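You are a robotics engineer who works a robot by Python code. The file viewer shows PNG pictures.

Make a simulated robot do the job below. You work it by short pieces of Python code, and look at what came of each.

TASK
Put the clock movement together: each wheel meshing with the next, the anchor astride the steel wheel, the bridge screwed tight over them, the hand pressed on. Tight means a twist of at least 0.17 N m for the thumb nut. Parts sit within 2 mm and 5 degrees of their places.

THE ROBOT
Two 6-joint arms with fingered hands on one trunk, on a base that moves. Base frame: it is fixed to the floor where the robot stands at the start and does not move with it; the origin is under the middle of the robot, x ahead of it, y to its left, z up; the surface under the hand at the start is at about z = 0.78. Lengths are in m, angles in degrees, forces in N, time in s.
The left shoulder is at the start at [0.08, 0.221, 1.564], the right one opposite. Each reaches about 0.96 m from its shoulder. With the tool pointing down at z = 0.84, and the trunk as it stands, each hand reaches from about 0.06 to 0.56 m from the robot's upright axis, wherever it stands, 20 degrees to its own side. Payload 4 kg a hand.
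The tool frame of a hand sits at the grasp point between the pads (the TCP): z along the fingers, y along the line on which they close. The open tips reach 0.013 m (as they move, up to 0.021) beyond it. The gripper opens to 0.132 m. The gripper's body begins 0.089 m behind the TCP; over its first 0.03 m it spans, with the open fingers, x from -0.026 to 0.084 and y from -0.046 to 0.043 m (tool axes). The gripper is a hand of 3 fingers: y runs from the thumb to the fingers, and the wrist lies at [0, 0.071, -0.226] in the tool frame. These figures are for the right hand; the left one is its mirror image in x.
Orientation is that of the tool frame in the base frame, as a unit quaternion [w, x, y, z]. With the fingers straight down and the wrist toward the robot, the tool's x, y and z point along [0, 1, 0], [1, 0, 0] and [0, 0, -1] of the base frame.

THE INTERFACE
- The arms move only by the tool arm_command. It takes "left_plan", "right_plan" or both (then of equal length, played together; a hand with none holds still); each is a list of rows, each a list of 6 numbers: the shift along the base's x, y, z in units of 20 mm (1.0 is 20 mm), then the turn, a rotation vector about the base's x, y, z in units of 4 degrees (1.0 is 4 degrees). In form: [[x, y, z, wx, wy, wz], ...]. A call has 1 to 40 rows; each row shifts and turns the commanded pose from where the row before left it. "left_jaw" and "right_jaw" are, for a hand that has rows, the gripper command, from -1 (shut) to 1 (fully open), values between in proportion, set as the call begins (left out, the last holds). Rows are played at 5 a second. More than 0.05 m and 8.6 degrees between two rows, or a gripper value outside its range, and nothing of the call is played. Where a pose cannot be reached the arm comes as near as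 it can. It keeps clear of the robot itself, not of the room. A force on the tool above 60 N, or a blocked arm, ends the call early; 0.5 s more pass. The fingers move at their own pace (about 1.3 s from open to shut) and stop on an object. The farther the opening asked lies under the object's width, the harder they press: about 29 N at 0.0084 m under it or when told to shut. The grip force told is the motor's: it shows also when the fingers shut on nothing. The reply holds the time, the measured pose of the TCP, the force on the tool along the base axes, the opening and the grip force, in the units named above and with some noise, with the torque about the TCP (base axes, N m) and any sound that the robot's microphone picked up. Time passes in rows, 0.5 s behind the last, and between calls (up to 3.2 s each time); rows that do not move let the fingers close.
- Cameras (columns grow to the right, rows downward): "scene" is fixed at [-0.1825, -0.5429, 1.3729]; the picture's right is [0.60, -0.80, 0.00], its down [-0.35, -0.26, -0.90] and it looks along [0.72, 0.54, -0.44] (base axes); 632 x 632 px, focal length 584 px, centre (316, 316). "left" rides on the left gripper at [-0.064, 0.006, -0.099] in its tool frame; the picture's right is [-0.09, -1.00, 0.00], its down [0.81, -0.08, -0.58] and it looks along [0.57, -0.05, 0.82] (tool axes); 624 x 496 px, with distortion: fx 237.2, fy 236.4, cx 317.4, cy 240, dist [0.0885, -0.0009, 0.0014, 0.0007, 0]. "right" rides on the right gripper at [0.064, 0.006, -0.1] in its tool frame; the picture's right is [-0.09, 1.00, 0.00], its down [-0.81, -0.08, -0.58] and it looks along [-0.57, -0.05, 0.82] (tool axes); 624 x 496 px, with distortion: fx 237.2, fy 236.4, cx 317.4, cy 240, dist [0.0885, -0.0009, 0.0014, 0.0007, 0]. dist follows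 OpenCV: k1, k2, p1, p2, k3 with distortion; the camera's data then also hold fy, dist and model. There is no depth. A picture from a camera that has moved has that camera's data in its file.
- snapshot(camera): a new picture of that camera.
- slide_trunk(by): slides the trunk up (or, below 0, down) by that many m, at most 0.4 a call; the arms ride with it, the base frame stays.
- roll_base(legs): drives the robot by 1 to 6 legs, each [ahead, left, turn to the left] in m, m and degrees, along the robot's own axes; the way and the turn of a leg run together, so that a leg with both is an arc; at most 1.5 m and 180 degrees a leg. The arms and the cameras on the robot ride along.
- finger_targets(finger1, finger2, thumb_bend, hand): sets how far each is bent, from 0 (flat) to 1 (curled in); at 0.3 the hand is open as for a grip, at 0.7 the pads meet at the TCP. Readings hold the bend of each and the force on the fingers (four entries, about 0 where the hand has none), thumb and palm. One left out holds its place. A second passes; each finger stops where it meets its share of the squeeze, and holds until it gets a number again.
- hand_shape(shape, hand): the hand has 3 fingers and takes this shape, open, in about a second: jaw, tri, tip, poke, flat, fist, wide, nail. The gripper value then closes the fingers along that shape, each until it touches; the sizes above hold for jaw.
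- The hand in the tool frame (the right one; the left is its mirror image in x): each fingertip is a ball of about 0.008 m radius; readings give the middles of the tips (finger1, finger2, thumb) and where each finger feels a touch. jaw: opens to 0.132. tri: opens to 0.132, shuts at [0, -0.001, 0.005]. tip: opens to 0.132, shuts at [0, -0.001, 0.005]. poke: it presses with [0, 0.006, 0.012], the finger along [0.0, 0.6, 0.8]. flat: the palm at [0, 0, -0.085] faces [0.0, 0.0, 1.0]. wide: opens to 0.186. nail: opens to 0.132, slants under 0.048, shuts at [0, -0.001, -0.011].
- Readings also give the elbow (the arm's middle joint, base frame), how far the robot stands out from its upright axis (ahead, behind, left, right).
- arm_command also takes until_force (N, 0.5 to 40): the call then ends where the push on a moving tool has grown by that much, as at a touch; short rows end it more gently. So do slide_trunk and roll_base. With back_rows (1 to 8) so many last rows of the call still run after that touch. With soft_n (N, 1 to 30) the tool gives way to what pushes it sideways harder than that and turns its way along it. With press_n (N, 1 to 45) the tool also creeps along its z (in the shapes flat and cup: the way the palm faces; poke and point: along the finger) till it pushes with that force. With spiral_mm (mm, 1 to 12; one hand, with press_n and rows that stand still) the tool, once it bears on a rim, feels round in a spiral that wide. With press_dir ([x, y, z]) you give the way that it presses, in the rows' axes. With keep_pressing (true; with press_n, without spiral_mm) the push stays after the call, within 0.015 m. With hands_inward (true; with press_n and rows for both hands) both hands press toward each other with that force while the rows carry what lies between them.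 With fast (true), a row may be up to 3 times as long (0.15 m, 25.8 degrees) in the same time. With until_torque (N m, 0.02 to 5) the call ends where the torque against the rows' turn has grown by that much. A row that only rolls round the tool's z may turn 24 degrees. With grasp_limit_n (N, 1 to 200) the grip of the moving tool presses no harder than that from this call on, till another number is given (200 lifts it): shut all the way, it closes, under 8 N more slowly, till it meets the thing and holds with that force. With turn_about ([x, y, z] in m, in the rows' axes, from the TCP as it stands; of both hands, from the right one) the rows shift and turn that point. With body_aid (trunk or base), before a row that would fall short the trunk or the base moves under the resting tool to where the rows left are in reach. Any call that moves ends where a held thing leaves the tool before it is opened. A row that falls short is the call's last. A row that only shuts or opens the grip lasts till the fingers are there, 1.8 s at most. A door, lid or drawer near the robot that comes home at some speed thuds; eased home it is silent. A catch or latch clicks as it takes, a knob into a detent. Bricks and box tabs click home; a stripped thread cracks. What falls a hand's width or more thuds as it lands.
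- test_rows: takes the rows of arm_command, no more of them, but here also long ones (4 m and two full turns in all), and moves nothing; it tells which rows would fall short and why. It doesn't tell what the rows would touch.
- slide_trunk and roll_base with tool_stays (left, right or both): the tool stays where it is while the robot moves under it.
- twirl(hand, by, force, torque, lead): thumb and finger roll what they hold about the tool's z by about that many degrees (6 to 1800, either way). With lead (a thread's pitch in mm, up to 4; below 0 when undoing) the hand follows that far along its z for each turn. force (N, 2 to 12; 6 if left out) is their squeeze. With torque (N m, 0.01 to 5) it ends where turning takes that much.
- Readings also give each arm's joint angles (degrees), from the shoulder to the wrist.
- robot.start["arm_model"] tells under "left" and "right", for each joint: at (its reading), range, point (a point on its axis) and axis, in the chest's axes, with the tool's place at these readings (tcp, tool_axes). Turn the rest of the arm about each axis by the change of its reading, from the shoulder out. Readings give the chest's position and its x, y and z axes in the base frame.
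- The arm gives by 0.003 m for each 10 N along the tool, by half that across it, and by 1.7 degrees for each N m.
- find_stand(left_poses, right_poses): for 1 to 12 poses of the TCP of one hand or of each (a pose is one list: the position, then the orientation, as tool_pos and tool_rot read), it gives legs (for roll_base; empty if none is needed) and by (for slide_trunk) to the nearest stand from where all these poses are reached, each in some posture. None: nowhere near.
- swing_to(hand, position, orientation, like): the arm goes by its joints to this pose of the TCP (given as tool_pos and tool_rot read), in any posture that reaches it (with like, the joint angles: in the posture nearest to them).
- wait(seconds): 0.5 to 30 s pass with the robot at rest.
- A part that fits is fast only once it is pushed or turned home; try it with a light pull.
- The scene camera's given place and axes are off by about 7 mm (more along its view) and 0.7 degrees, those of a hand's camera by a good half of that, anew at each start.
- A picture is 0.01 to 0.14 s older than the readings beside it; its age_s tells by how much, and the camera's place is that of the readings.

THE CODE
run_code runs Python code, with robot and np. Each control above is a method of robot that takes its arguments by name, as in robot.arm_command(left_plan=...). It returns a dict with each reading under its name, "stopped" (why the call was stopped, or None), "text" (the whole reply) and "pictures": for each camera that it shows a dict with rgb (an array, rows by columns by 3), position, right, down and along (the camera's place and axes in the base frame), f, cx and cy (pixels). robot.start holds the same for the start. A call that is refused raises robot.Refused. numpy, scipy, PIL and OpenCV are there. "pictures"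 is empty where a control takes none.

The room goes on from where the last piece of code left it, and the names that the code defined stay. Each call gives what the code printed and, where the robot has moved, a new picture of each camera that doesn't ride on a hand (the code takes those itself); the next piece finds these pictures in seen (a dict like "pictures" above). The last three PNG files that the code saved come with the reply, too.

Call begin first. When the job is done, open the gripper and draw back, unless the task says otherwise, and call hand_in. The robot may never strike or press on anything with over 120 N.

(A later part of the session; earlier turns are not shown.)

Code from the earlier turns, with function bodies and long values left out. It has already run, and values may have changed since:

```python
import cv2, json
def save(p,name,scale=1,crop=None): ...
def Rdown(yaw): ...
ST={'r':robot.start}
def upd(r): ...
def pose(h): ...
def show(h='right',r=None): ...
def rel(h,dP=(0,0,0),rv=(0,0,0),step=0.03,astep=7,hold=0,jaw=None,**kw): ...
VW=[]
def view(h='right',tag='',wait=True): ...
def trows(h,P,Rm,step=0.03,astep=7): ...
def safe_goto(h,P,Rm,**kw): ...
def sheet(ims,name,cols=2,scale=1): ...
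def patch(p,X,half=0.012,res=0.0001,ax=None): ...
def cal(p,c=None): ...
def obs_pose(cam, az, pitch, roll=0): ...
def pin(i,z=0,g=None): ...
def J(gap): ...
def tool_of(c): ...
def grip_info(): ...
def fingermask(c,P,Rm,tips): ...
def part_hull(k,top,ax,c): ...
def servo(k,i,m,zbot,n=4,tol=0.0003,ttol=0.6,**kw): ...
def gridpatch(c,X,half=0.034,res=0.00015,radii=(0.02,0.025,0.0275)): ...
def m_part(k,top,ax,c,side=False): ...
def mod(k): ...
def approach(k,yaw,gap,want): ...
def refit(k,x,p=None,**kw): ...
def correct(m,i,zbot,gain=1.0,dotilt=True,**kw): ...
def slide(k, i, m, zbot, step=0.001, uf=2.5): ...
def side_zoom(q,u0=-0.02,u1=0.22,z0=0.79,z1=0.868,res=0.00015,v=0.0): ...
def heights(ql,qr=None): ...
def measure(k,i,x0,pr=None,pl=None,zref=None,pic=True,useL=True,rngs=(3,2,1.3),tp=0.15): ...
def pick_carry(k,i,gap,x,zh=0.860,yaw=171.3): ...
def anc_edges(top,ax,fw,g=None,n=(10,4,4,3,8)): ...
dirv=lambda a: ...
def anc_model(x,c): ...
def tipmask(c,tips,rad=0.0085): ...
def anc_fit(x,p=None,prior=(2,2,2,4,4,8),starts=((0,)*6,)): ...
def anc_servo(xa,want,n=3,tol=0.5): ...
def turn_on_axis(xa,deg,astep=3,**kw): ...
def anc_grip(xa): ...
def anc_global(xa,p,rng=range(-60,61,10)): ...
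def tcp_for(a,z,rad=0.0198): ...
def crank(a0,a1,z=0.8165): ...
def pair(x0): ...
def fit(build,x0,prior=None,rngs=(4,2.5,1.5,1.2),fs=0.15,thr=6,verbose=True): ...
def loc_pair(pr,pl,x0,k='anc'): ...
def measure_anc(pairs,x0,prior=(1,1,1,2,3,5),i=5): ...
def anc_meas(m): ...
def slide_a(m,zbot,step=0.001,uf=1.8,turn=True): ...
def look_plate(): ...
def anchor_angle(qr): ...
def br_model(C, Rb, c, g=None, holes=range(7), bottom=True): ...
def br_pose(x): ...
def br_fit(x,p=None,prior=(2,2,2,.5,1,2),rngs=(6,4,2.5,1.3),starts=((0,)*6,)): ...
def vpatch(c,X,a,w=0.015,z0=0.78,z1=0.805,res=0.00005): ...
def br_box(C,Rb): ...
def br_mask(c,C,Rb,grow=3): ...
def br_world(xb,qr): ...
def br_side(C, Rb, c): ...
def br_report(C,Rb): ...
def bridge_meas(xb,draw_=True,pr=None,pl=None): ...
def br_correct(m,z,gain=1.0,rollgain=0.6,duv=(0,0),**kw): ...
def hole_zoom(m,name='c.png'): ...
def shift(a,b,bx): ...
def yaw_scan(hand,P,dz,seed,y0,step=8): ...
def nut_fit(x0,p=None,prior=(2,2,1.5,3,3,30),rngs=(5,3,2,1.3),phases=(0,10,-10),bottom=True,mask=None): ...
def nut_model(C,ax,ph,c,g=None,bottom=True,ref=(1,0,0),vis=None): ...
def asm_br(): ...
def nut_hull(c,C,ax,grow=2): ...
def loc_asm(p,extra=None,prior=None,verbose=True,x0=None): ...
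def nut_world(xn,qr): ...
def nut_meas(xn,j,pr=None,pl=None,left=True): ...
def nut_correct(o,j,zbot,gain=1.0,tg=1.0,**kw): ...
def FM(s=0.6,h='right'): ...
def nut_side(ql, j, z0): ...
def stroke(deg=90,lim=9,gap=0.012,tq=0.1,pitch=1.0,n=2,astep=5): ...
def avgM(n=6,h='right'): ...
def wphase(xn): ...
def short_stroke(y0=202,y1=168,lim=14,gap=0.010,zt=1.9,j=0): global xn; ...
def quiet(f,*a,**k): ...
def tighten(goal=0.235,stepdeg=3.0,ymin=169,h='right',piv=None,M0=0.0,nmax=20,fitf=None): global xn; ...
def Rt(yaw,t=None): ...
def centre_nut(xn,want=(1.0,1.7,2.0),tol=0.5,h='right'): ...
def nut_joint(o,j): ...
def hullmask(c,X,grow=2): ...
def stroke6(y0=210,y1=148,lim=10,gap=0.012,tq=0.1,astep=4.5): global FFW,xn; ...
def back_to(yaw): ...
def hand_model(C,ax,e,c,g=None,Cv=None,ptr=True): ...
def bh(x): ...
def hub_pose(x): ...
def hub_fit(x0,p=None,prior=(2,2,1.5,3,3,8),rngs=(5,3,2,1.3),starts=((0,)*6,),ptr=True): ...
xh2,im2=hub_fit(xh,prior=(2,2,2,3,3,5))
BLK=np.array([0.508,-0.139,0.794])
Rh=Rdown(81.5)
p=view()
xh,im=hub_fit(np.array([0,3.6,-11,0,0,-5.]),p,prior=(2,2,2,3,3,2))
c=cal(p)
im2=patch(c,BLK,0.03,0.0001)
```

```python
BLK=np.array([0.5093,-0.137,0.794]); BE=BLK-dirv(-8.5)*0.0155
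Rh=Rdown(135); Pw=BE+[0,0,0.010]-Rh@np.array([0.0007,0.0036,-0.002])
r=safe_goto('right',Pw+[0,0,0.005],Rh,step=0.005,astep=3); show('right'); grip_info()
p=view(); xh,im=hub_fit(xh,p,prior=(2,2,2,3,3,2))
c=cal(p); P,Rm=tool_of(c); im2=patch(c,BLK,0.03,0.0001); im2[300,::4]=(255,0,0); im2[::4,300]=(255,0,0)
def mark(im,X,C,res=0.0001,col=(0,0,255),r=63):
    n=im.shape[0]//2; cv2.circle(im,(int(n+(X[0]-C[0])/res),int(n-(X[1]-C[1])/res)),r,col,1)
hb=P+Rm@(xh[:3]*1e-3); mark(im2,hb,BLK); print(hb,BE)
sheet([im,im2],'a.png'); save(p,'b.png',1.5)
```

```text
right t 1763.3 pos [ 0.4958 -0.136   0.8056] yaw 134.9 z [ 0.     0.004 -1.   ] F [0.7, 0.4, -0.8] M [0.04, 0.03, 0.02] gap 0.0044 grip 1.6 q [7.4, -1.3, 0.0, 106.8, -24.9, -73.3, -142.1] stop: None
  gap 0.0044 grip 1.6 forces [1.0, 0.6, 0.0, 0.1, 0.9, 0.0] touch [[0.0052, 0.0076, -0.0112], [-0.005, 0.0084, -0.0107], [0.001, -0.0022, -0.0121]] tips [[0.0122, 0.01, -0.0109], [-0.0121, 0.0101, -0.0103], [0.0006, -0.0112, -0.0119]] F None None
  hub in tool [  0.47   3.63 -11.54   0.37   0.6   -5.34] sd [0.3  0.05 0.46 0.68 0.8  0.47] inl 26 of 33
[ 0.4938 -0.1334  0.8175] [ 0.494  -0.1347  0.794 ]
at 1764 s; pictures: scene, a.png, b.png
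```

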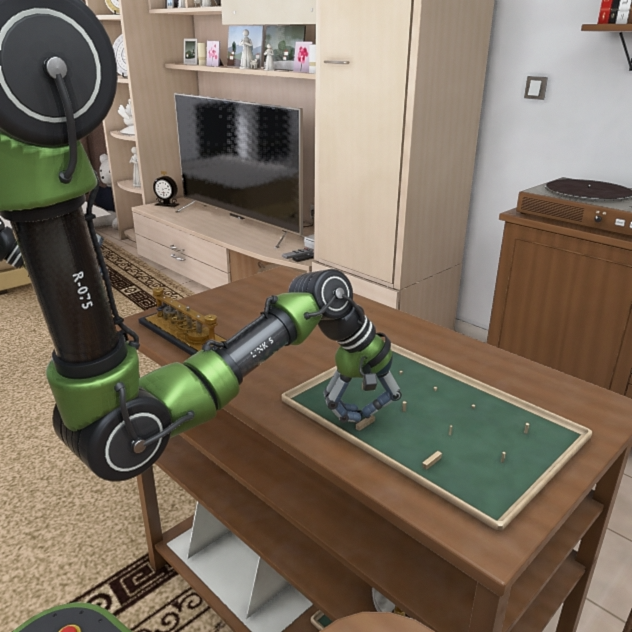

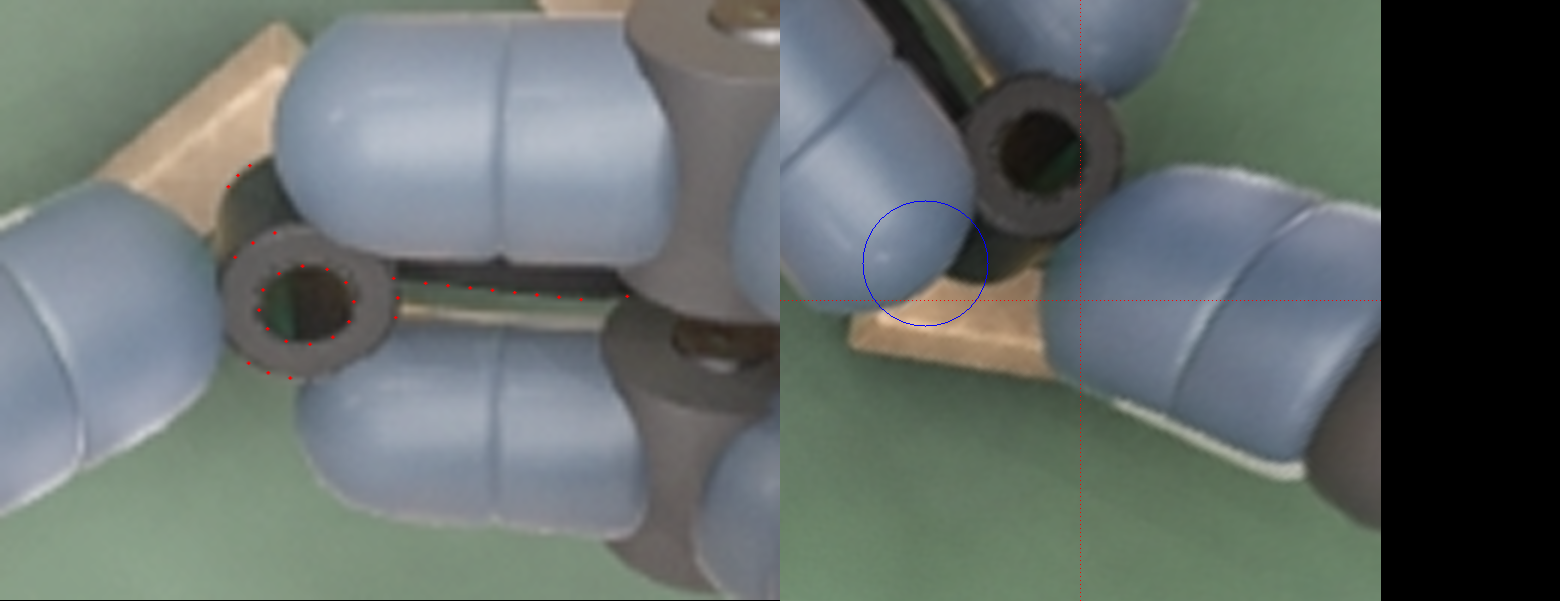

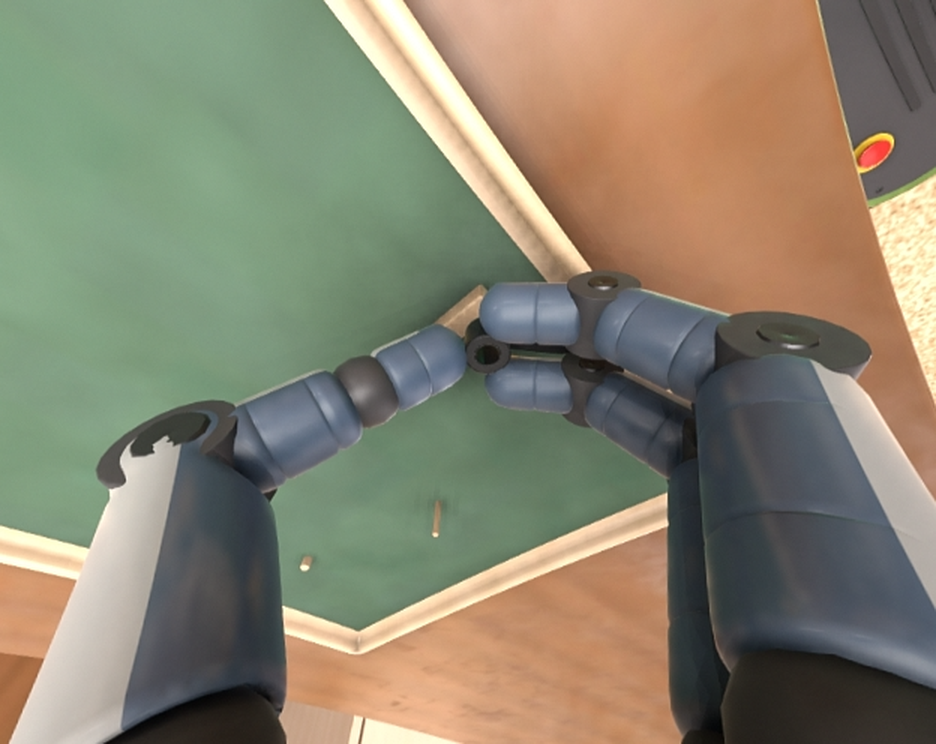

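```python
r=rel('right',[0.0,-0.0011,-0.012],step=0.002,hold=1,until_force=2); show('right'); grip_info()
ims=[]
for k in range(5):
    r=rel('right',[0,0,-0.0015],step=0.00075,hold=2,until_force=3.5); grip_info()
    xh,im=hub_fit(xh,prior=(2,2,2,3,3,2),starts=((0,)*6,(0,0,-1.5,0,0,0))); ims.append(im); print(pose('right')[0])
    if r['stopped'] or xh[2]<-14.8: break
sheet(ims,'a.png',3,0.7)
```

```text
right t 1765.7 pos [ 0.4963 -0.1369  0.7948] yaw 134.9 z [ 0.     0.004 -1.   ] F [0.9, 0.6, -0.5] M [-0.03, -0.02, -0.01] gap 0.0044 grip 1.4 q [7.6, -1.6, 0.0, 105.1, -25.0, -71.4, -141.5] stop: None
  gap 0.0044 grip 1.4 forces [1.0, 0.6, 0.0, 0.0, 0.8, 0.0] touch [[0.005, 0.0071, -0.0113], [-0.0048, 0.0075, -0.0109], [0.0012, -0.0028, -0.0117]] tips [[0.0122, 0.01, -0.0109], [-0.0121, 0.0101, -0.0103], [0.0006, -0.0112, -0.0119]] F None None
  gap 0.0044 grip 1.2 forces [1.2, 0.7, 0.1, 0.1, 3.3, 0.0] touch [[0.0061, 0.0069, -0.0111], [-0.0049, 0.0079, -0.0109], [-0.0014, -0.0061, -0.0047]] tips [[0.0122, 0.01, -0.0109], [-0.0121, 0.0101, -0.0103], [0.0006, -0.0112, -0.0119]] F [0.2, -0.15, 1.53] None
  hub in tool [  0.1    3.78 -11.06   0.4    0.71 -13.1 ] sd [0.29 0.05 0.44 0.6  0.78 0.49] inl 23 of 40
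[ 0.4962 -0.1377  0.7925]
  gap 0.0044 grip 1.7 forces [1.3, 0.7, 0.1, 0.0, 5.8, 0.0] touch [[0.0058, 0.0073, -0.0105], [-0.0047, 0.0074, -0.0109], [-0.0028, -0.0063, -0.0053]] tips [[0.0122, 0.01, -0.0109], [-0.0121, 0.0101, -0.0103], [-0.0001, -0.0104, -0.0126]] F [-0.09, -1.88, 4.06] None
  hub in tool [ -0.6    4.11 -10.22  -0.01   4.97 -18.87] sd [0.26 0.06 0.38 0.73 0.72 0.31] inl 24 of 42
[ 0.4963 -0.1374  0.7921]
  gap 0.0045 grip 1.8 forces [1.3, 0.7, 0.1, 0.0, 7.7, 0.0] touch [[0.0061, 0.0072, -0.0114], [-0.0052, 0.0088, -0.0106], [-0.0029, -0.0058, -0.0049]] tips [[0.0122, 0.01, -0.0109], [-0.0121, 0.0101, -0.0103], [-0.0001, -0.0104, -0.0126]] F [1.41, -1.31, 6.02] None
  hub in tool [ -0.99   4.09  -9.86  -0.74   4.52 -19.45] sd [0.22 0.05 0.33 0.81 0.68 0.28] inl 26 of 43
[ 0.4973 -0.1379  0.793 ]
  gap 0.0046 grip 1.7 forces [1.7, 0.9, 0.0, 0.0, 9.6, 0.0] touch [[0.0063, 0.0065, -0.0107], [-0.0051, 0.0076, -0.0111], [-0.0021, -0.0056, -0.004]] tips [[0.0122, 0.01, -0.0109], [-0.0121, 0.0101, -0.0103], [-0.0001, -0.0104, -0.0126]] F [0.82, -1.79, 8.41] None
  hub in tool [ -0.07   4.59 -11.4    0.66   5.49 -18.82] sd [0.26 0.06 0.37 0.8  0.72 0.32] inl 21 of 44
[ 0.4975 -0.138   0.7927]
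  gap 0.0048 grip 2.4 forces [2.3, 1.4, 0.0, 0.0, 11.8, 0.0] touch [[0.0058, 0.0076, -0.0114], [-0.0052, 0.0079, -0.0109], [-0.0025, -0.0044, -0.0059]] tips [[0.0122, 0.01, -0.0109], [-0.0121, 0.0101, -0.0103], [-0.0001, -0.0094, -0.0143]] F [0.51, -1.76, 11.14] None
  hub in tool [  0.88   5.46 -13.95   1.13   3.83 -18.04] sd [0.23 0.04 0.33 0.81 0.59 0.29] inl 25 of 42
[ 0.4984 -0.1379  0.7906]
at 1774 s; pictures: scene, a.png
```

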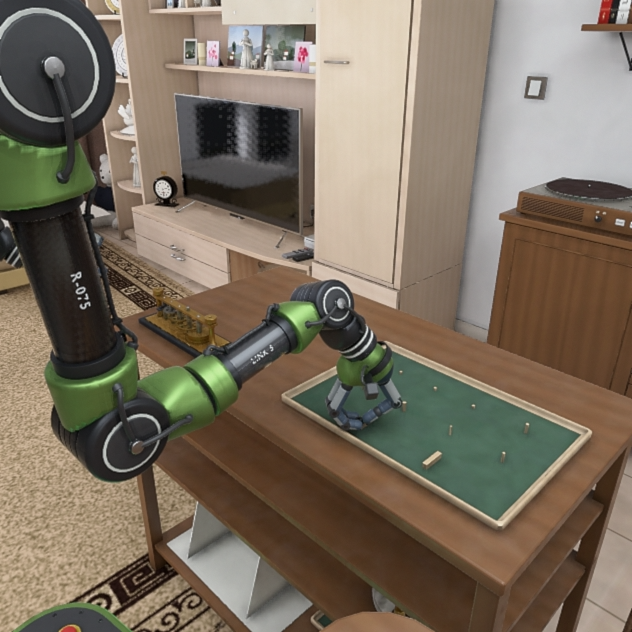

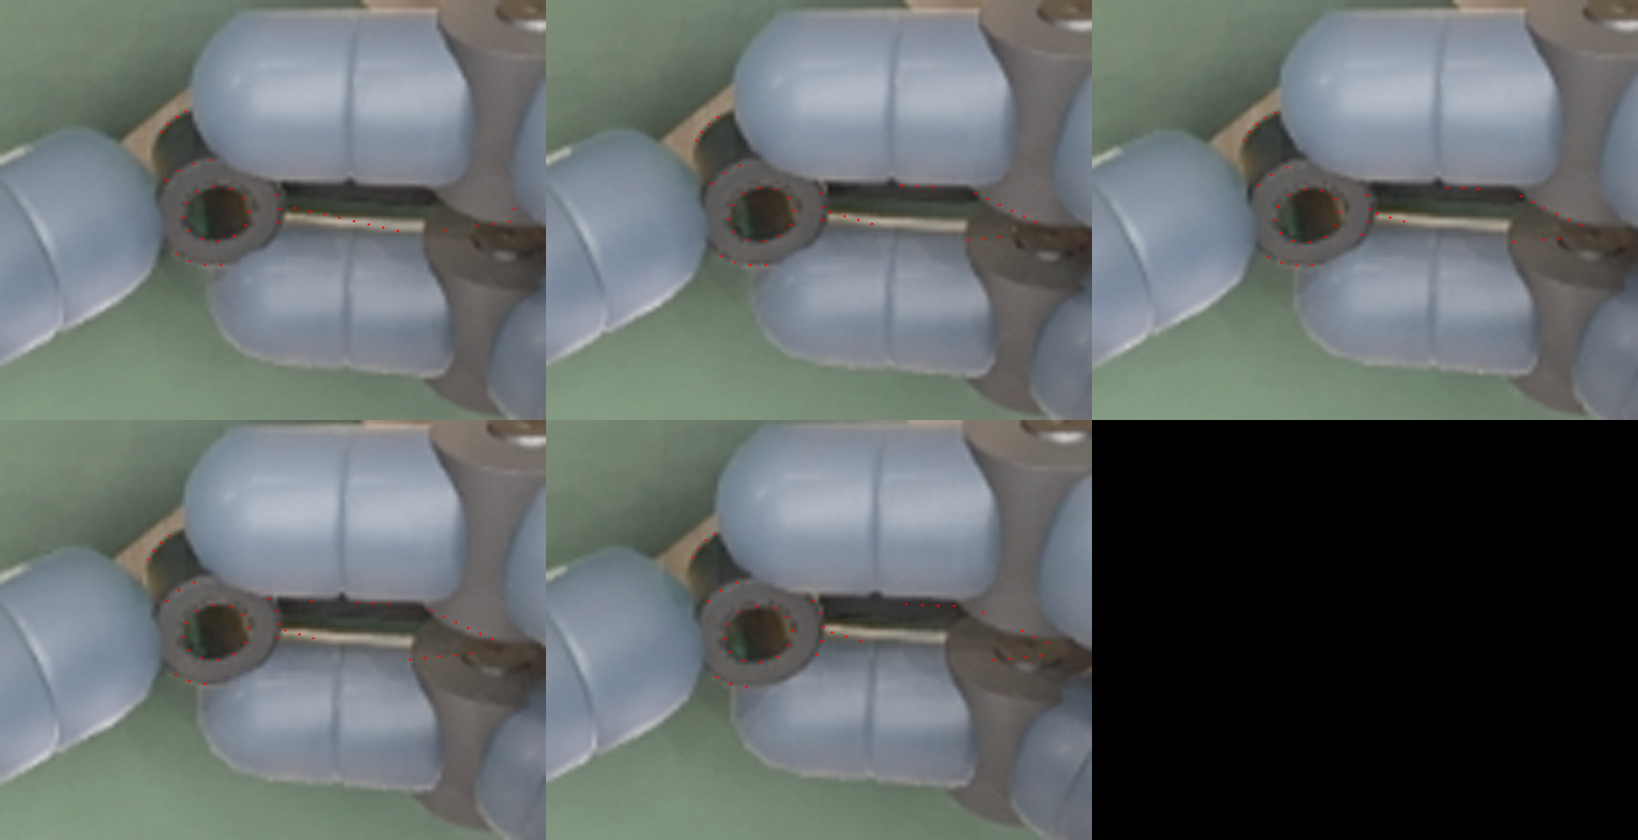

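```python
ims=[]
for k in range(4):
    r=rel('right',[0,0,0.0017],step=0.00085,hold=2); grip_info()
    if k in(1,3):
        xh,im=hub_fit(np.array([0.3,4.2,-11.5,0,2,-5.]),prior=(2,2,2,3,3,2),ptr=False); ims.append(im); print(pose('right')[0])
sheet(ims,'a.png',2)
```

```text
gap 0.0044 grip 1.5 forces [2.3, 1.3, 0.0, 0.1, 8.9, 0.0] touch [[0.0055, 0.0075, -0.011], [-0.0052, 0.0072, -0.011], [-0.0034, -0.0049, -0.0063]] tips [[0.0122, 0.01, -0.0109], [-0.0113, 0.0086, -0.0111], [-0.0001, -0.0094, -0.0143]] F [1.14, -2.68, 7.22] None
  gap 0.0037 grip 1.3 forces [1.9, 1.5, 0.0, 0.0, 6.9, 0.0] touch [[0.0064, 0.0076, -0.0111], [-0.0051, 0.0073, -0.0116], [-0.0034, -0.005, -0.005]] tips [[0.012, 0.0105, -0.0096], [-0.0113, 0.0086, -0.0111], [-0.0005, -0.0094, -0.0126]] F [0.93, -1.26, 5.29] None
  hub in tool [  1.4    5.1  -13.97   3.47   4.66  -5.  ] sd [0.29 0.04 0.45 0.97 1.15 3.33] inl 19 of 25
[ 0.4977 -0.1366  0.7917]
  gap 0.004 grip 0.9 forces [1.8, 1.1, 0.0, 0.0, 5.1, 0.1] touch [[0.0058, 0.0071, -0.0109], [-0.0048, 0.0073, -0.0102], [-0.0025, -0.0056, -0.0053]] tips [[0.0125, 0.0102, -0.0103], [-0.0113, 0.0099, -0.0112], [0.0, -0.0096, -0.0135]] F [0.58, -0.72, 3.47] None
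  gap 0.0041 grip 0.2 forces [1.6, 1.2, 0.0, 0.0, 1.7, 0.0] touch [[0.0065, 0.0069, -0.0114], [-0.0046, 0.0068, -0.0107], [-0.0021, -0.0048, -0.0067]] tips [[0.0125, 0.0097, -0.011], [-0.012, 0.0095, -0.0113], [0.0, -0.0096, -0.0135]] F [-0.2, 0.25, 0.75] None
  hub in tool [  1.08   4.45 -13.11   2.12   0.72  -5.  ] sd [0.36 0.05 0.54 1.06 1.34 3.33] inl 16 of 25
[ 0.4966 -0.1369  0.7926]
at 1780 s; pictures: scene, a.png
```

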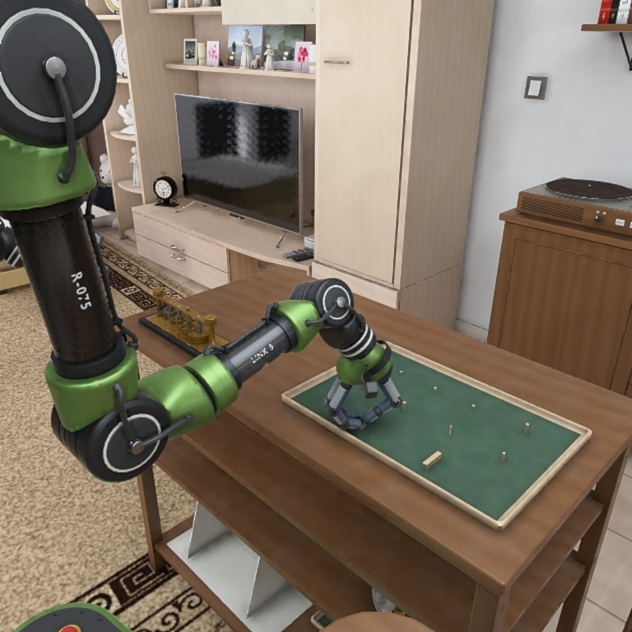

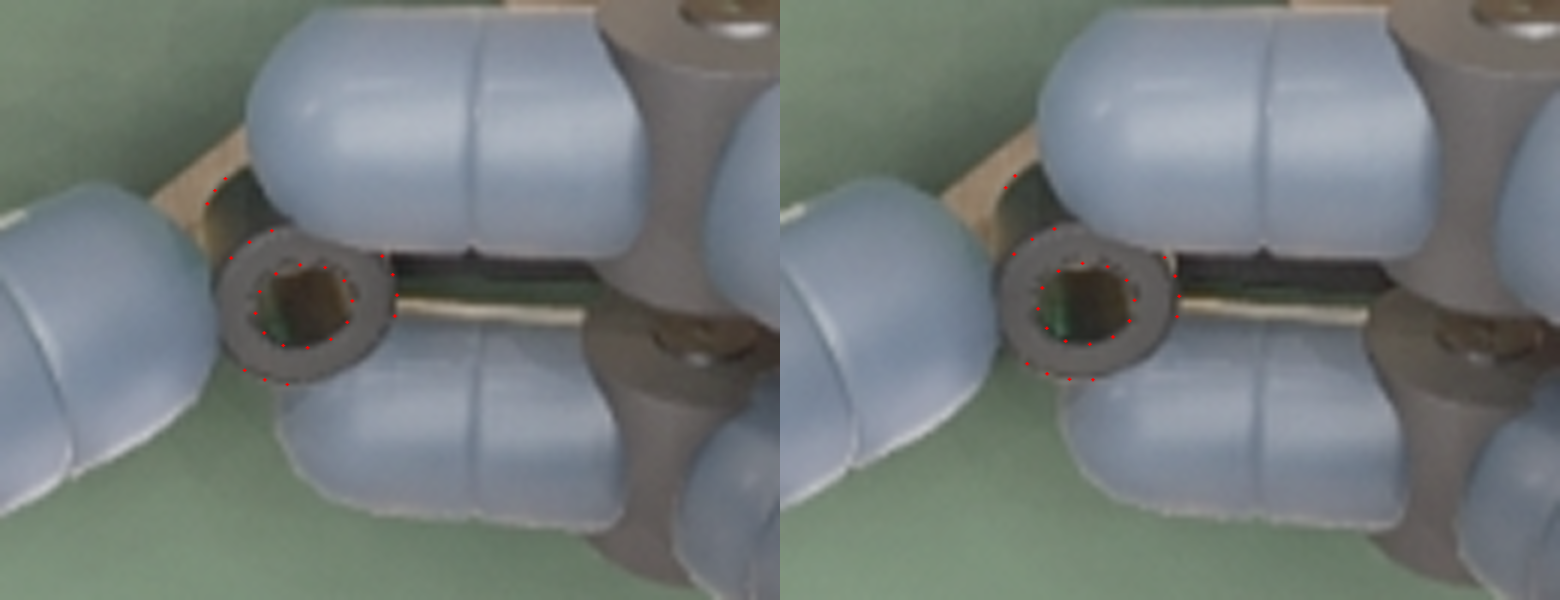

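```python
r=rel('right',[0,0,0.004],step=0.001,hold=2); grip_info()
xh,im0=hub_fit(np.array([0.5,4.0,-12.3,0,1,-5.]),prior=(2,2,2,3,3,2),ptr=False)
P,Rm=pose('right'); print(trows('right',P,Rdown(150))[:40])
r=rel('right',[0,0,0],[0,0,15],astep=2.5,turn_about=(Rm@np.array([0.0007,0.004,0])).tolist(),hold=1); show('right'); grip_info()
p=view(); xh,im=hub_fit(xh,p,prior=(2,2,2,3,3,2),ptr=False)
c=cal(p); P,Rm=tool_of(c); im2=patch(c,BLK,0.03,0.0001); im2[300,::4]=(255,0,0); im2[::4,300]=(255,0,0)
hb=P+Rm@(xh[:3]*1e-3); mark(im2,hb,BLK); print(hb,BE)
sheet([im0,im,im2],'a.png',3,0.7)
```

```text
gap 0.0038 grip 0.5 forces [1.3, 1.2, 0.0, 0.1, 0.6, 0.0] touch [[0.0056, 0.0071, -0.0106], [-0.0052, 0.0066, -0.0113], [0.0008, -0.0021, -0.0126]] tips [[0.0125, 0.0097, -0.011], [-0.012, 0.0095, -0.0113], [-0.0002, -0.0104, -0.0121]] F [0.02, -0.09, -0.13] None
  hub in tool [  2.04   3.98 -14.78  -0.23  -6.14  -5.  ] sd [0.51 0.05 0.75 1.   1.55 3.33] inl 12 of 23
every row is in reach
right fingertips a
right t 1783.2 pos [ 0.4978 -0.1368  0.7955] yaw 150.1 z [-0.004  0.002 -1.   ] F [0.6, -0.8, -0.2] M [-0.01, -0.02, 0.01] gap 0.0038 grip 0.6 q [10.0, -2.7, 0.0, 106.9, -14.5, -66.4, -159.1] stop: None
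  gap 0.0038 grip 0.6 forces [1.4, 1.1, 0.1, 0.0, 0.7, 0.0] touch [[0.0049, 0.0069, -0.0106], [-0.0054, 0.0077, -0.0114], [0.0013, -0.0014, -0.0117]] tips [[0.0125, 0.0097, -0.011], [-0.012, 0.0095, -0.0113], [-0.0002, -0.0104, -0.0121]] F None None
  hub in tool [  1.04   4.21 -13.4   -0.95  -2.95  -5.  ] sd [0.4  0.04 0.59 0.93 1.23 3.33] inl 20 of 24
[ 0.4938 -0.1347  0.8097] [ 0.494  -0.1347  0.794 ]
at 1784 s; pictures: scene, a.png
```

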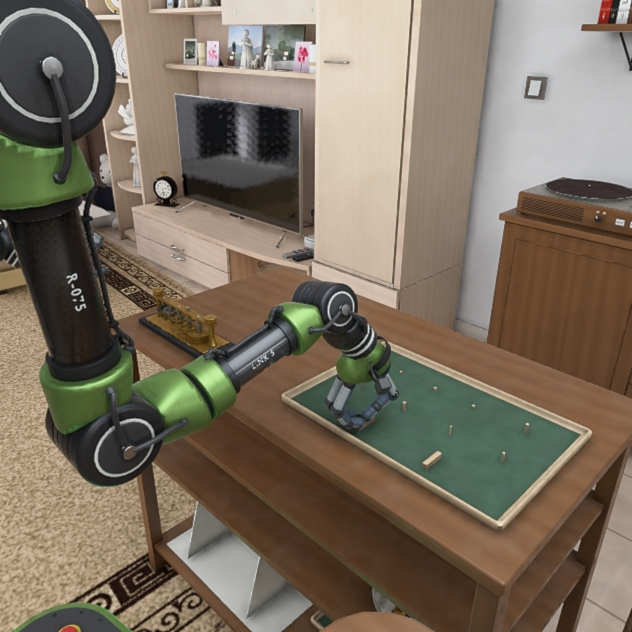

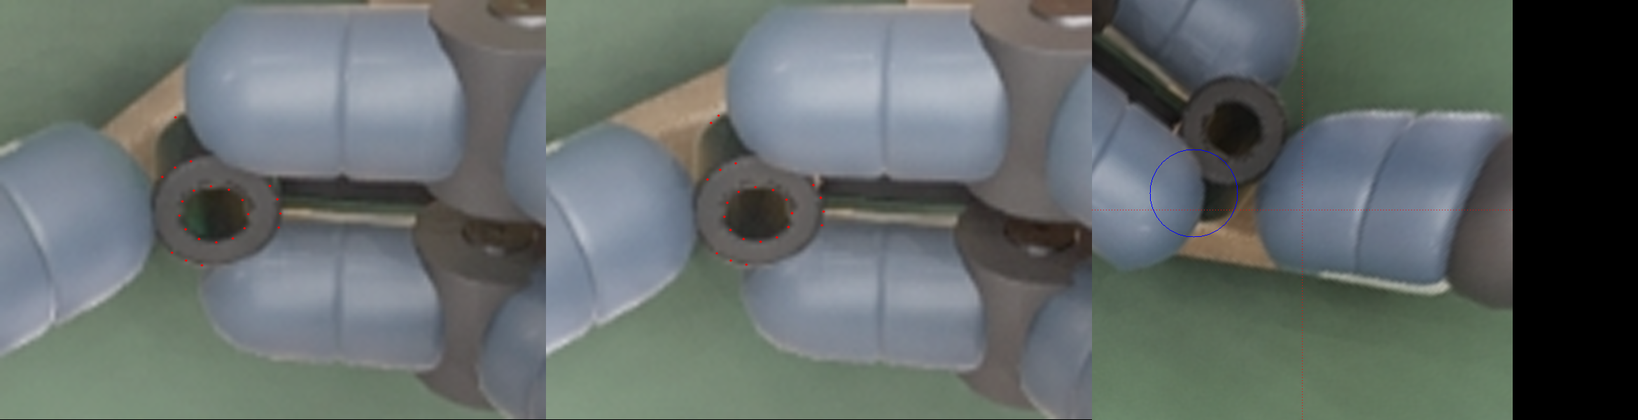

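```python
r=rel('right',[0,-0.0005,-0.003],step=0.001,hold=2,until_force=1.5); grip_info()
ims=[]
for k in range(6):
    r=rel('right',[0,0,-0.001],step=0.001,hold=3); grip_info(); F=r['right_mean force']
    xh,im=hub_fit(np.r_[xh[:3],0,0,-5],prior=(2,2,2,2,2,2),ptr=False); ims.append(im); print(pose('right')[0])
    if r['stopped'] or F[2]>3 or xh[2]<-16: break
sheet(ims,'a.png',3,0.7)
```

```text
gap 0.0038 grip 1.0 forces [1.4, 1.0, 0.0, 0.2, 0.5, 0.0] touch [[0.0055, 0.0068, -0.0108], [-0.0053, 0.0075, -0.0108], [0.0014, -0.002, -0.0118]] tips [[0.0125, 0.0097, -0.011], [-0.012, 0.0095, -0.0113], [-0.0002, -0.0104, -0.0121]] F [-0.23, 0.34, -0.08] None
  gap 0.004 grip 0.0 forces [1.4, 1.2, 0.0, 0.0, 1.4, 0.1] touch [[0.0057, 0.0066, -0.0111], [-0.0047, 0.0075, -0.0115], [-0.0012, -0.0064, -0.0072]] tips [[0.0125, 0.0097, -0.011], [-0.012, 0.0095, -0.0113], [-0.0002, -0.0104, -0.0121]] F [-0.12, 0.06, 0.3] None
  hub in tool [  0.7    4.39 -12.77   0.51   0.01  -5.  ] sd [0.35 0.05 0.52 0.99 1.21 3.33] inl 13 of 25
[ 0.497  -0.137   0.7945]
  gap 0.0042 grip 1.1 forces [1.6, 1.2, 0.1, 0.0, 3.9, 0.0] touch [[0.0066, 0.0071, -0.0108], [-0.0049, 0.0071, -0.011], [-0.002, -0.0074, -0.0039]] tips [[0.0125, 0.0097, -0.011], [-0.012, 0.0095, -0.0113], [0.0002, -0.0104, -0.0127]] F [0.92, -0.14, 3.03] None
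  hub in tool [  0.76   4.47 -12.95   1.08   1.75  -5.  ] sd [0.31 0.05 0.47 0.89 1.1  3.33] inl 18 of 26
[ 0.497  -0.137   0.7941]
at 1788 s; pictures: scene, a.png
```

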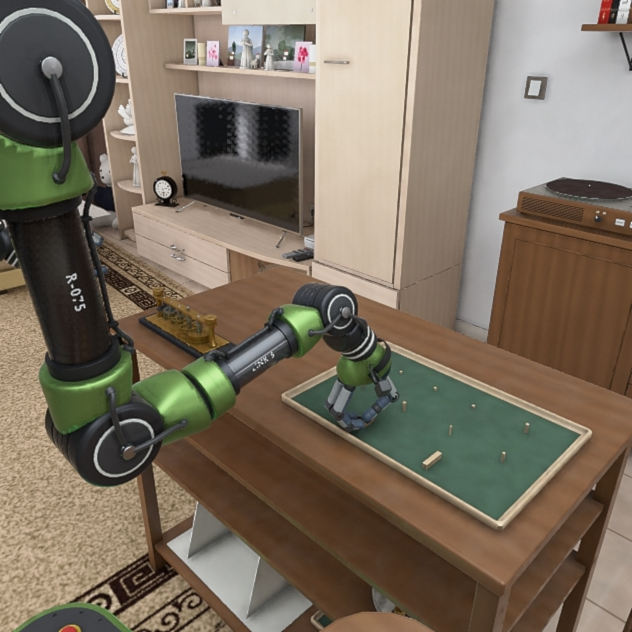

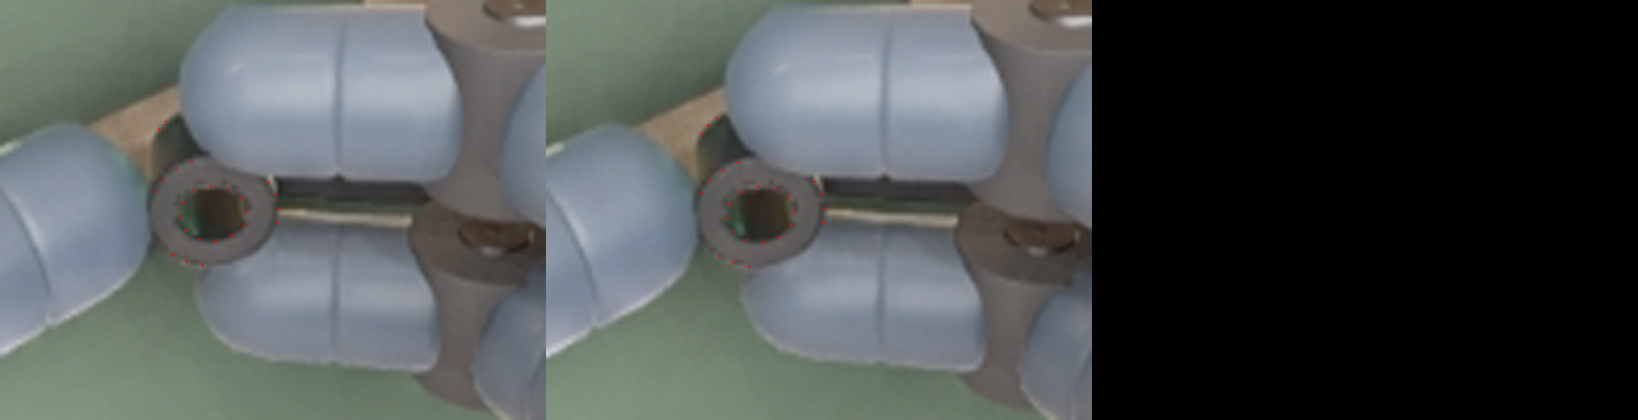

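```python
r=rel('right',[0,0,0.0055],step=0.001,hold=1); grip_info()
P,Rm=pose('right'); r=rel('right',[0,0,0],[0,0,-46],astep=2.5,turn_about=(Rm@np.array([0.0007,0.0042,0])).tolist(),hold=1); show('right'); grip_info()
p=view(); xh,im=hub_fit(np.r_[xh[:3],0,0,-5],p,prior=(2,2,2,2,2,2),ptr=False)
c=cal(p); P,Rm=tool_of(c); im2=patch(c,BLK,0.03,0.0001); im2[300,::4]=(255,0,0); im2[::4,300]=(255,0,0)
hb=P+Rm@(xh[:3]*1e-3); mark(im2,hb,BLK); print(hb,BE)
for t in ST['r']['right_fingertips']: mark(im2,P+Rm@np.array(t),BLK,col=(255,255,0),r=80)
cv2.polylines(im2,[np.array([[300+(q[0]-BLK[0])/1e-4,300-(q[1]-BLK[1])/1e-4] for q in [BLK+dirv(-8.5)*a+dirv(81.5)*b for a,b in((-.02,-.004),(.02,-.004),(.02,.004),(-.02,.004))]]).astype(np.int32)],True,(255,0,255),1)
sheet([im,im2],'a.png',2)
```

```text
gap 0.0041 grip 1.0 forces [1.4, 1.2, 0.1, 0.0, 0.6, 0.1] touch [[0.0048, 0.0069, -0.0114], [-0.0043, 0.0069, -0.0105], [0.0002, -0.0028, -0.012]] tips [[0.0125, 0.0097, -0.011], [-0.012, 0.0095, -0.0113], [0.0002, -0.0104, -0.012]] F None None
right t 1793.6 pos [ 0.4941 -0.1371  0.7965] yaw 104.5 z [-0.001  0.004 -1.   ] F [-0.1, -0.3, 0.0] M [0.0, 0.03, 0.04] gap 0.004 grip 1.2 q [4.7, 2.6, 0.0, 100.8, -38.0, -88.2, -113.3] stop: None
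  gap 0.004 grip 1.2 forces [1.3, 1.2, 0.0, 0.0, 0.5, 0.0] touch [[0.0051, 0.0067, -0.0103], [-0.0045, 0.0072, -0.0105], [0.0006, -0.0031, -0.012]] tips [[0.0125, 0.0097, -0.011], [-0.012, 0.0095, -0.0113], [0.0002, -0.0104, -0.012]] F None None
  hub in tool [  0.74   3.93 -13.     1.25  -1.98  -5.  ] sd [0.43 0.05 0.65 0.89 1.42 3.33] inl 15 of 23
[ 0.4935 -0.135   0.8091] [ 0.494  -0.1347  0.794 ]
at 1794 s; pictures: scene, a.png
```

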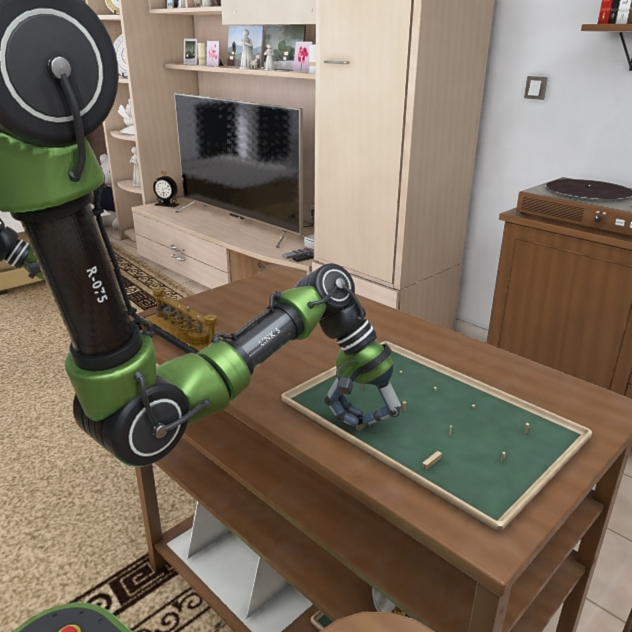

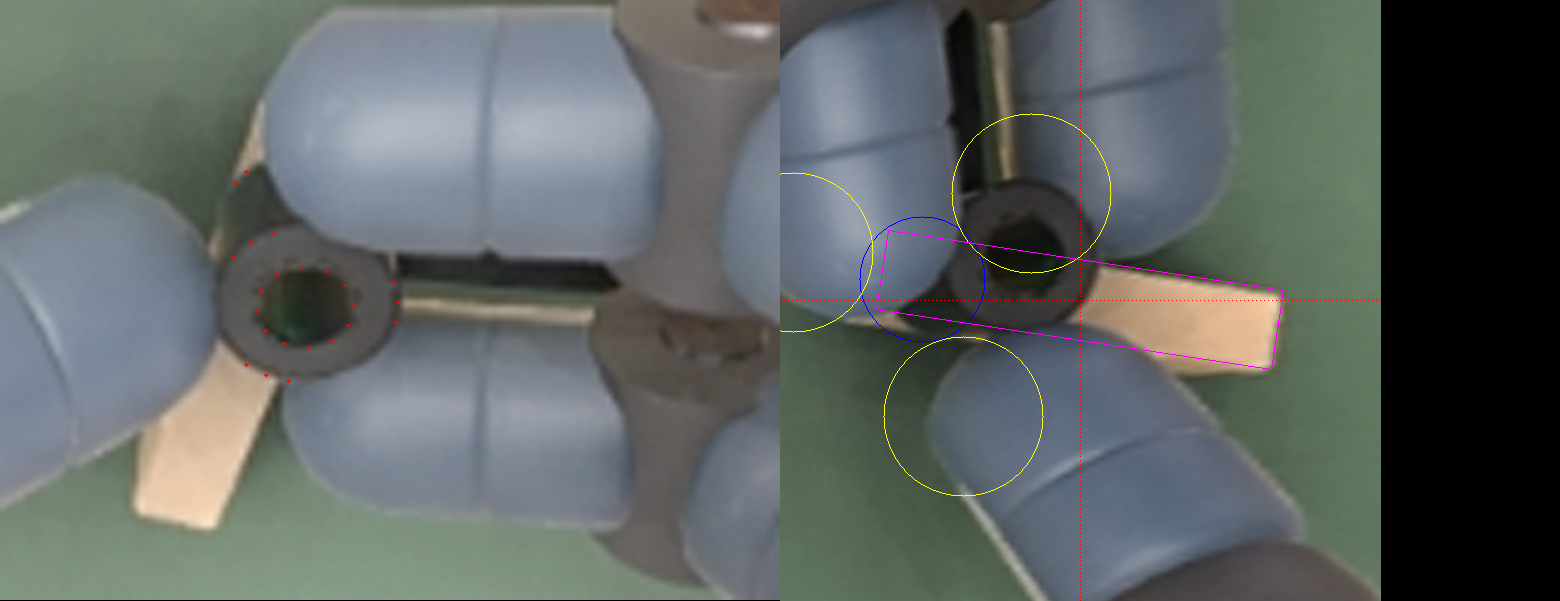

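```python
r=rel('right',[0.0003,0.0008,-0.004],step=0.001,hold=2,until_force=1.5); grip_info()
ims=[]
for k in range(6):
    r=rel('right',[0,0,-0.001],step=0.001,hold=3); grip_info(); F=r['right_mean force']
    xh,im=hub_fit(np.r_[xh[:3],0,0,-5],prior=(2,2,2,2,2,2),ptr=False); ims.append(im); print(pose('right')[0])
    if r['stopped'] or F[2]>3 or xh[2]<-16: break
sheet(ims,'a.png',3,0.7)
```

```text
gap 0.004 grip 0.3 forces [1.3, 1.2, 0.1, 0.1, 0.5, 0.0] touch [[0.0056, 0.0066, -0.0112], [-0.0058, 0.0073, -0.0106], [0.0009, -0.003, -0.0121]] tips [[0.0125, 0.0097, -0.011], [-0.012, 0.0095, -0.0113], [0.0002, -0.0104, -0.012]] F [0.16, 0.0, 0.01] None
  gap 0.0041 grip 0.5 forces [1.3, 1.4, 0.0, 0.1, 0.6, 0.1] touch [[0.0045, 0.0075, -0.0111], [-0.0053, 0.0061, -0.0087], [0.0011, -0.0029, -0.0122]] tips [[0.0125, 0.0097, -0.011], [-0.012, 0.0095, -0.0113], [0.0002, -0.0104, -0.012]] F [-0.02, -0.27, 0.56] None
  hub in tool [  0.93   4.08 -13.71  -0.1   -0.83  -5.  ] sd [0.4  0.05 0.59 0.84 1.33 3.33] inl 16 of 25
[ 0.496  -0.1394  0.7902]
  gap 0.0041 grip 0.3 forces [1.3, 1.6, 0.0, 0.1, 0.4, 0.1] touch [[0.0057, 0.0071, -0.0104], [-0.0062, 0.0063, -0.0085], [0.0015, -0.003, -0.0115]] tips [[0.0125, 0.0097, -0.011], [-0.012, 0.0095, -0.0113], [0.0002, -0.0104, -0.012]] F [0.12, 0.29, 0.77] None
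  hub in tool [  1.07   4.09 -13.88   0.07  -1.46  -5.  ] sd [0.38 0.05 0.56 0.92 1.24 3.33] inl 17 of 24
[ 0.496  -0.1394  0.7902]
  gap 0.0046 grip 2.1 forces [1.2, 2.8, 0.1, 0.0, 1.0, 0.0] touch [[0.005, 0.0067, -0.0108], [-0.0065, 0.0054, -0.0081], [-0.0005, -0.0033, -0.0124]] tips [[0.0125, 0.0097, -0.011], [-0.012, 0.0094, -0.0122], [0.0002, -0.0104, -0.012]] F [0.52, -0.19, 2.06] None
  hub in tool [  1.23   3.81 -14.9    0.5   -1.19  -5.  ] sd [0.35 0.05 0.51 0.83 1.2  3.33] inl 17 of 26
[ 0.4949 -0.1373  0.7908]
  gap 0.004 grip 0.6 forces [1.4, 4.6, 0.0, 0.0, 1.0, 0.0] touch [[0.0047, 0.0077, -0.011], [-0.0076, 0.0049, -0.0073], [0.0003, -0.0037, -0.0122]] tips [[0.0125, 0.0097, -0.011], [-0.012, 0.0094, -0.0122], [0.0002, -0.0104, -0.012]] F [-0.23, 0.89, 4.04] None
  hub in tool [  1.23   4.06 -15.21   0.31  -0.66  -5.  ] sd [0.45 0.06 0.68 1.06 1.4  3.33] inl 14 of 24
[ 0.495  -0.1376  0.7905]
at 1801 s; pictures: scene, a.png
```

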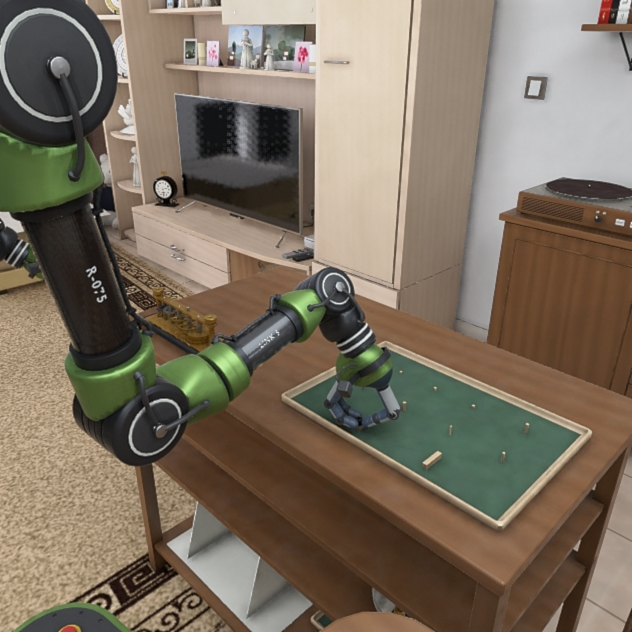

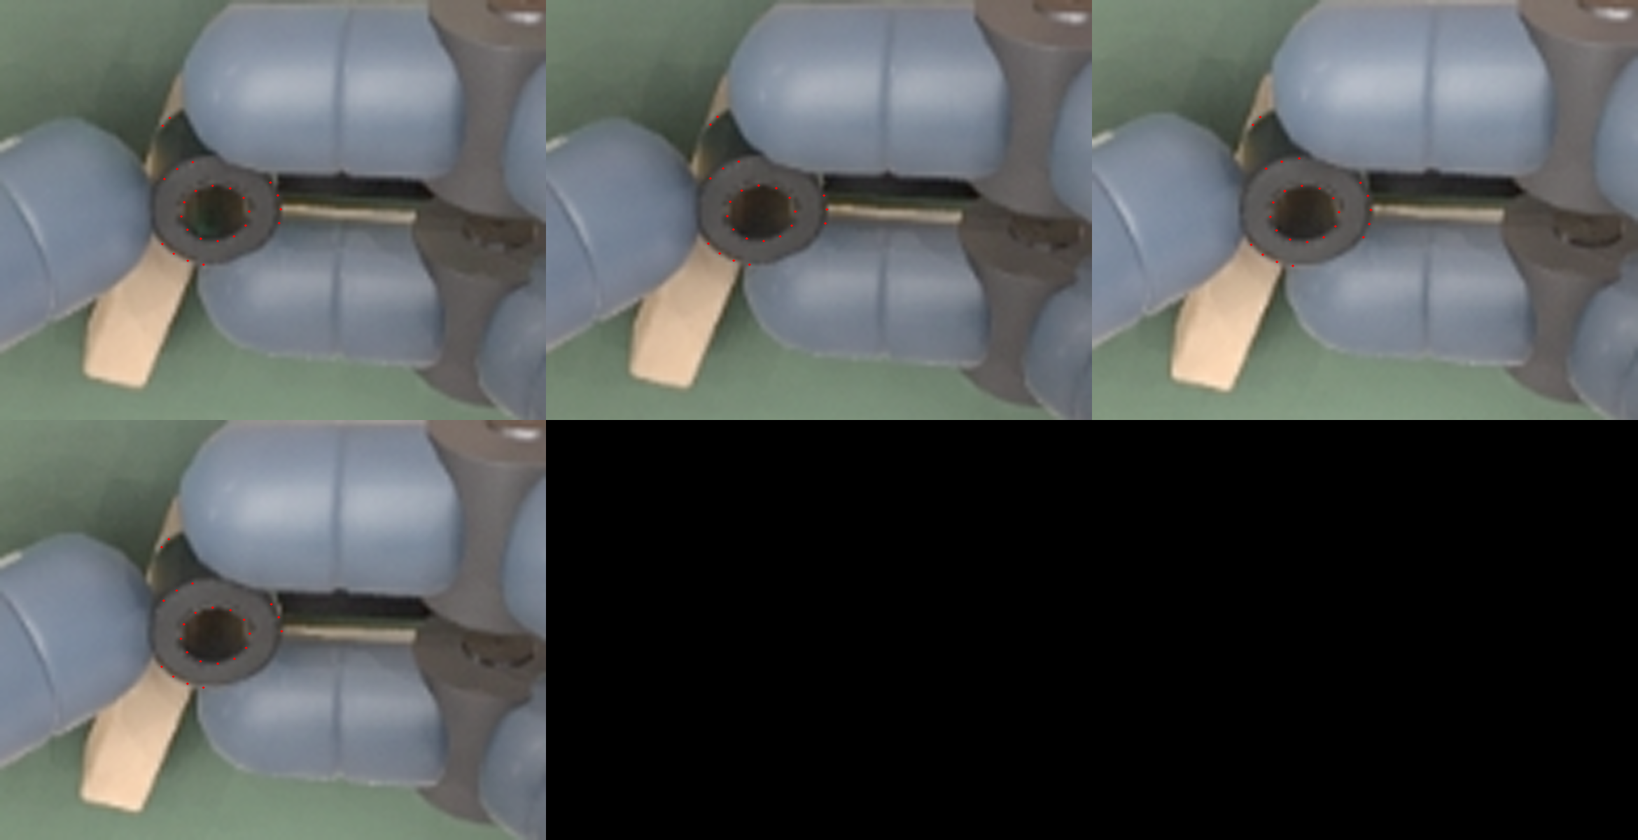

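```python
r=rel('right',[0,0,0.006],step=0.001,hold=1); grip_info()
r=rel('right',[0,0,0.02],step=0.004,hold=1); grip_info()
xh,im=hub_fit(np.r_[xh[:3],0,0,-5],prior=(2,2,2,2,2,2),ptr=False); save(im,'c.png')
PLo,RLo=obs_pose([0.378,0.466,0.870],-42,0,90); print(PLo)
r=safe_goto('left',PLo+[0,0,0.05],RLo,step=0.015); r=safe_goto('left',PLo,RLo,step=0.012); show('left')
ok=ST['r']['right_finger forces'][4]>0.3
if ok:
    for P,y in (([0.52,-0.02,0.83],125),([0.53,0.14,0.86],150),([0.54,0.20,0.888],165),(pin(2,0.885)+[0.004,0,0],171.3)):
        r=safe_goto('right',P,Rdown(y),step=0.008,astep=3)
        if r is None or r['stopped']: print('stop',r and r['stopped']); break
        show('right'); grip_info()
pr=view(); pl=view('left',wait=False); save(pr,'a.png',1.6); save(np.rot90(pl['rgb'],-1).copy(),'b.png',1.8)
```

```text
gap 0.0037 grip 0.1 forces [1.5, 1.1, 0.0, 0.1, 0.7, 0.0] touch [[0.0055, 0.0071, -0.0105], [-0.0058, 0.0065, -0.0109], [-0.0001, -0.0024, -0.0107]] tips [[0.0125, 0.0097, -0.011], [-0.0124, 0.0101, -0.0104], [0.0002, -0.0104, -0.012]] F None None
  gap 0.0037 grip 0.3 forces [1.4, 1.1, 0.1, 0.0, 0.7, 0.1] touch [[0.0047, 0.0074, -0.0112], [-0.0044, 0.0068, -0.0113], [0.0, -0.0019, -0.0107]] tips [[0.0125, 0.0097, -0.011], [-0.0124, 0.0101, -0.0104], [0.0002, -0.0104, -0.012]] F None None
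  hub in tool [  1.45   4.42 -14.95  -2.27   0.61  -5.  ] sd [0.4  0.05 0.59 0.92 1.07 3.33] inl 17 of 25
[0.4944 0.4473 0.864 ]
left t 1808.5 pos [0.4927 0.4471 0.8636] yaw -66.1 z [ 0.742 -0.671 -0.004] F [0.7, -1.1, -0.5] M [0.04, 0.0, -0.01] gap 0.0505 grip 0.1 q [38.6, -10.0, 0.0, 97.5, 50.5, -81.5, -85.6] stop: None
right t 1812.1 pos [ 0.5204 -0.0195  0.8296] yaw 124.7 z [-0.002 -0.001 -1.   ] F [0.4, -0.5, -0.3] M [-0.01, 0.02, 0.0] gap 0.0037 grip 0.6 q [-11.1, 4.7, 0.0, 103.5, -36.8, -89.7, -119.8] stop: None
  gap 0.0037 grip 0.6 forces [1.4, 1.1, 0.0, 0.0, 0.6, 0.0] touch [[0.0058, 0.0068, -0.0108], [-0.0054, 0.0077, -0.0114], [0.0001, -0.0012, -0.0114]] tips [[0.0125, 0.0097, -0.011], [-0.0124, 0.0101, -0.0104], [0.0002, -0.0104, -0.012]] F None None
right t 1816.8 pos [0.5296 0.1408 0.8599] yaw 149.9 z [ 0.004  0.    -1.   ] F [0.6, 0.7, -0.5] M [-0.01, -0.02, -0.02] gap 0.0037 grip 0.9 q [-29.1, 11.0, 0.0, 100.2, -34.3, -88.1, -127.2] stop: None
  gap 0.0037 grip 0.9 forces [1.5, 1.1, 0.0, 0.0, 0.7, 0.0] touch [[0.0049, 0.0069, -0.0117], [-0.0054, 0.0064, -0.0111], [-0.0001, -0.0024, -0.0112]] tips [[0.0125, 0.0097, -0.011], [-0.0124, 0.0101, -0.0104], [0.0002, -0.0104, -0.012]] F None None
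right t 1819.1 pos [0.5412 0.1995 0.8874] yaw 165.1 z [ 0.     0.003 -1.   ] F [-0.1, 0.8, 1.5] M [0.0, -0.01, 0.04] gap 0.0037 grip 0.8 q [-33.3, 16.0, 0.0, 98.2, -29.3, -85.7, -137.5] stop: None
  gap 0.0037 grip 0.8 forces [1.4, 1.2, 0.1, 0.0, 0.7, 0.0] touch [[0.005, 0.007, -0.0116], [-0.0054, 0.0073, -0.011], [0.0001, -0.0026, -0.0116]] tips [[0.0125, 0.0097, -0.011], [-0.0124, 0.0101, -0.0104], [0.0002, -0.0104, -0.012]] F None None
right t 1823.8 pos [0.5539 0.3308 0.8839] yaw 171.7 z [-0.001  0.002 -1.   ] F [0.2, 1.1, -0.6] M [0.01, 0.01, 0.0] gap 0.0037 grip 1.2 q [-43.5, 28.9, 0.0, 77.6, -31.3, -80.9, -130.6] stop: None
  gap 0.0037 grip 1.2 forces [1.3, 1.0, 0.1, 0.0, 0.8, 0.0] touch [[0.005, 0.0068, -0.0111], [-0.0046, 0.0065, -0.0115], [0.0006, -0.0015, -0.0111]] tips [[0.0125, 0.0097, -0.011], [-0.0124, 0.0101, -0.0104], [0.0002, -0.0104, -0.012]] F None None
at 1824 s; pictures: scene, c.png, a.png, b.png
```

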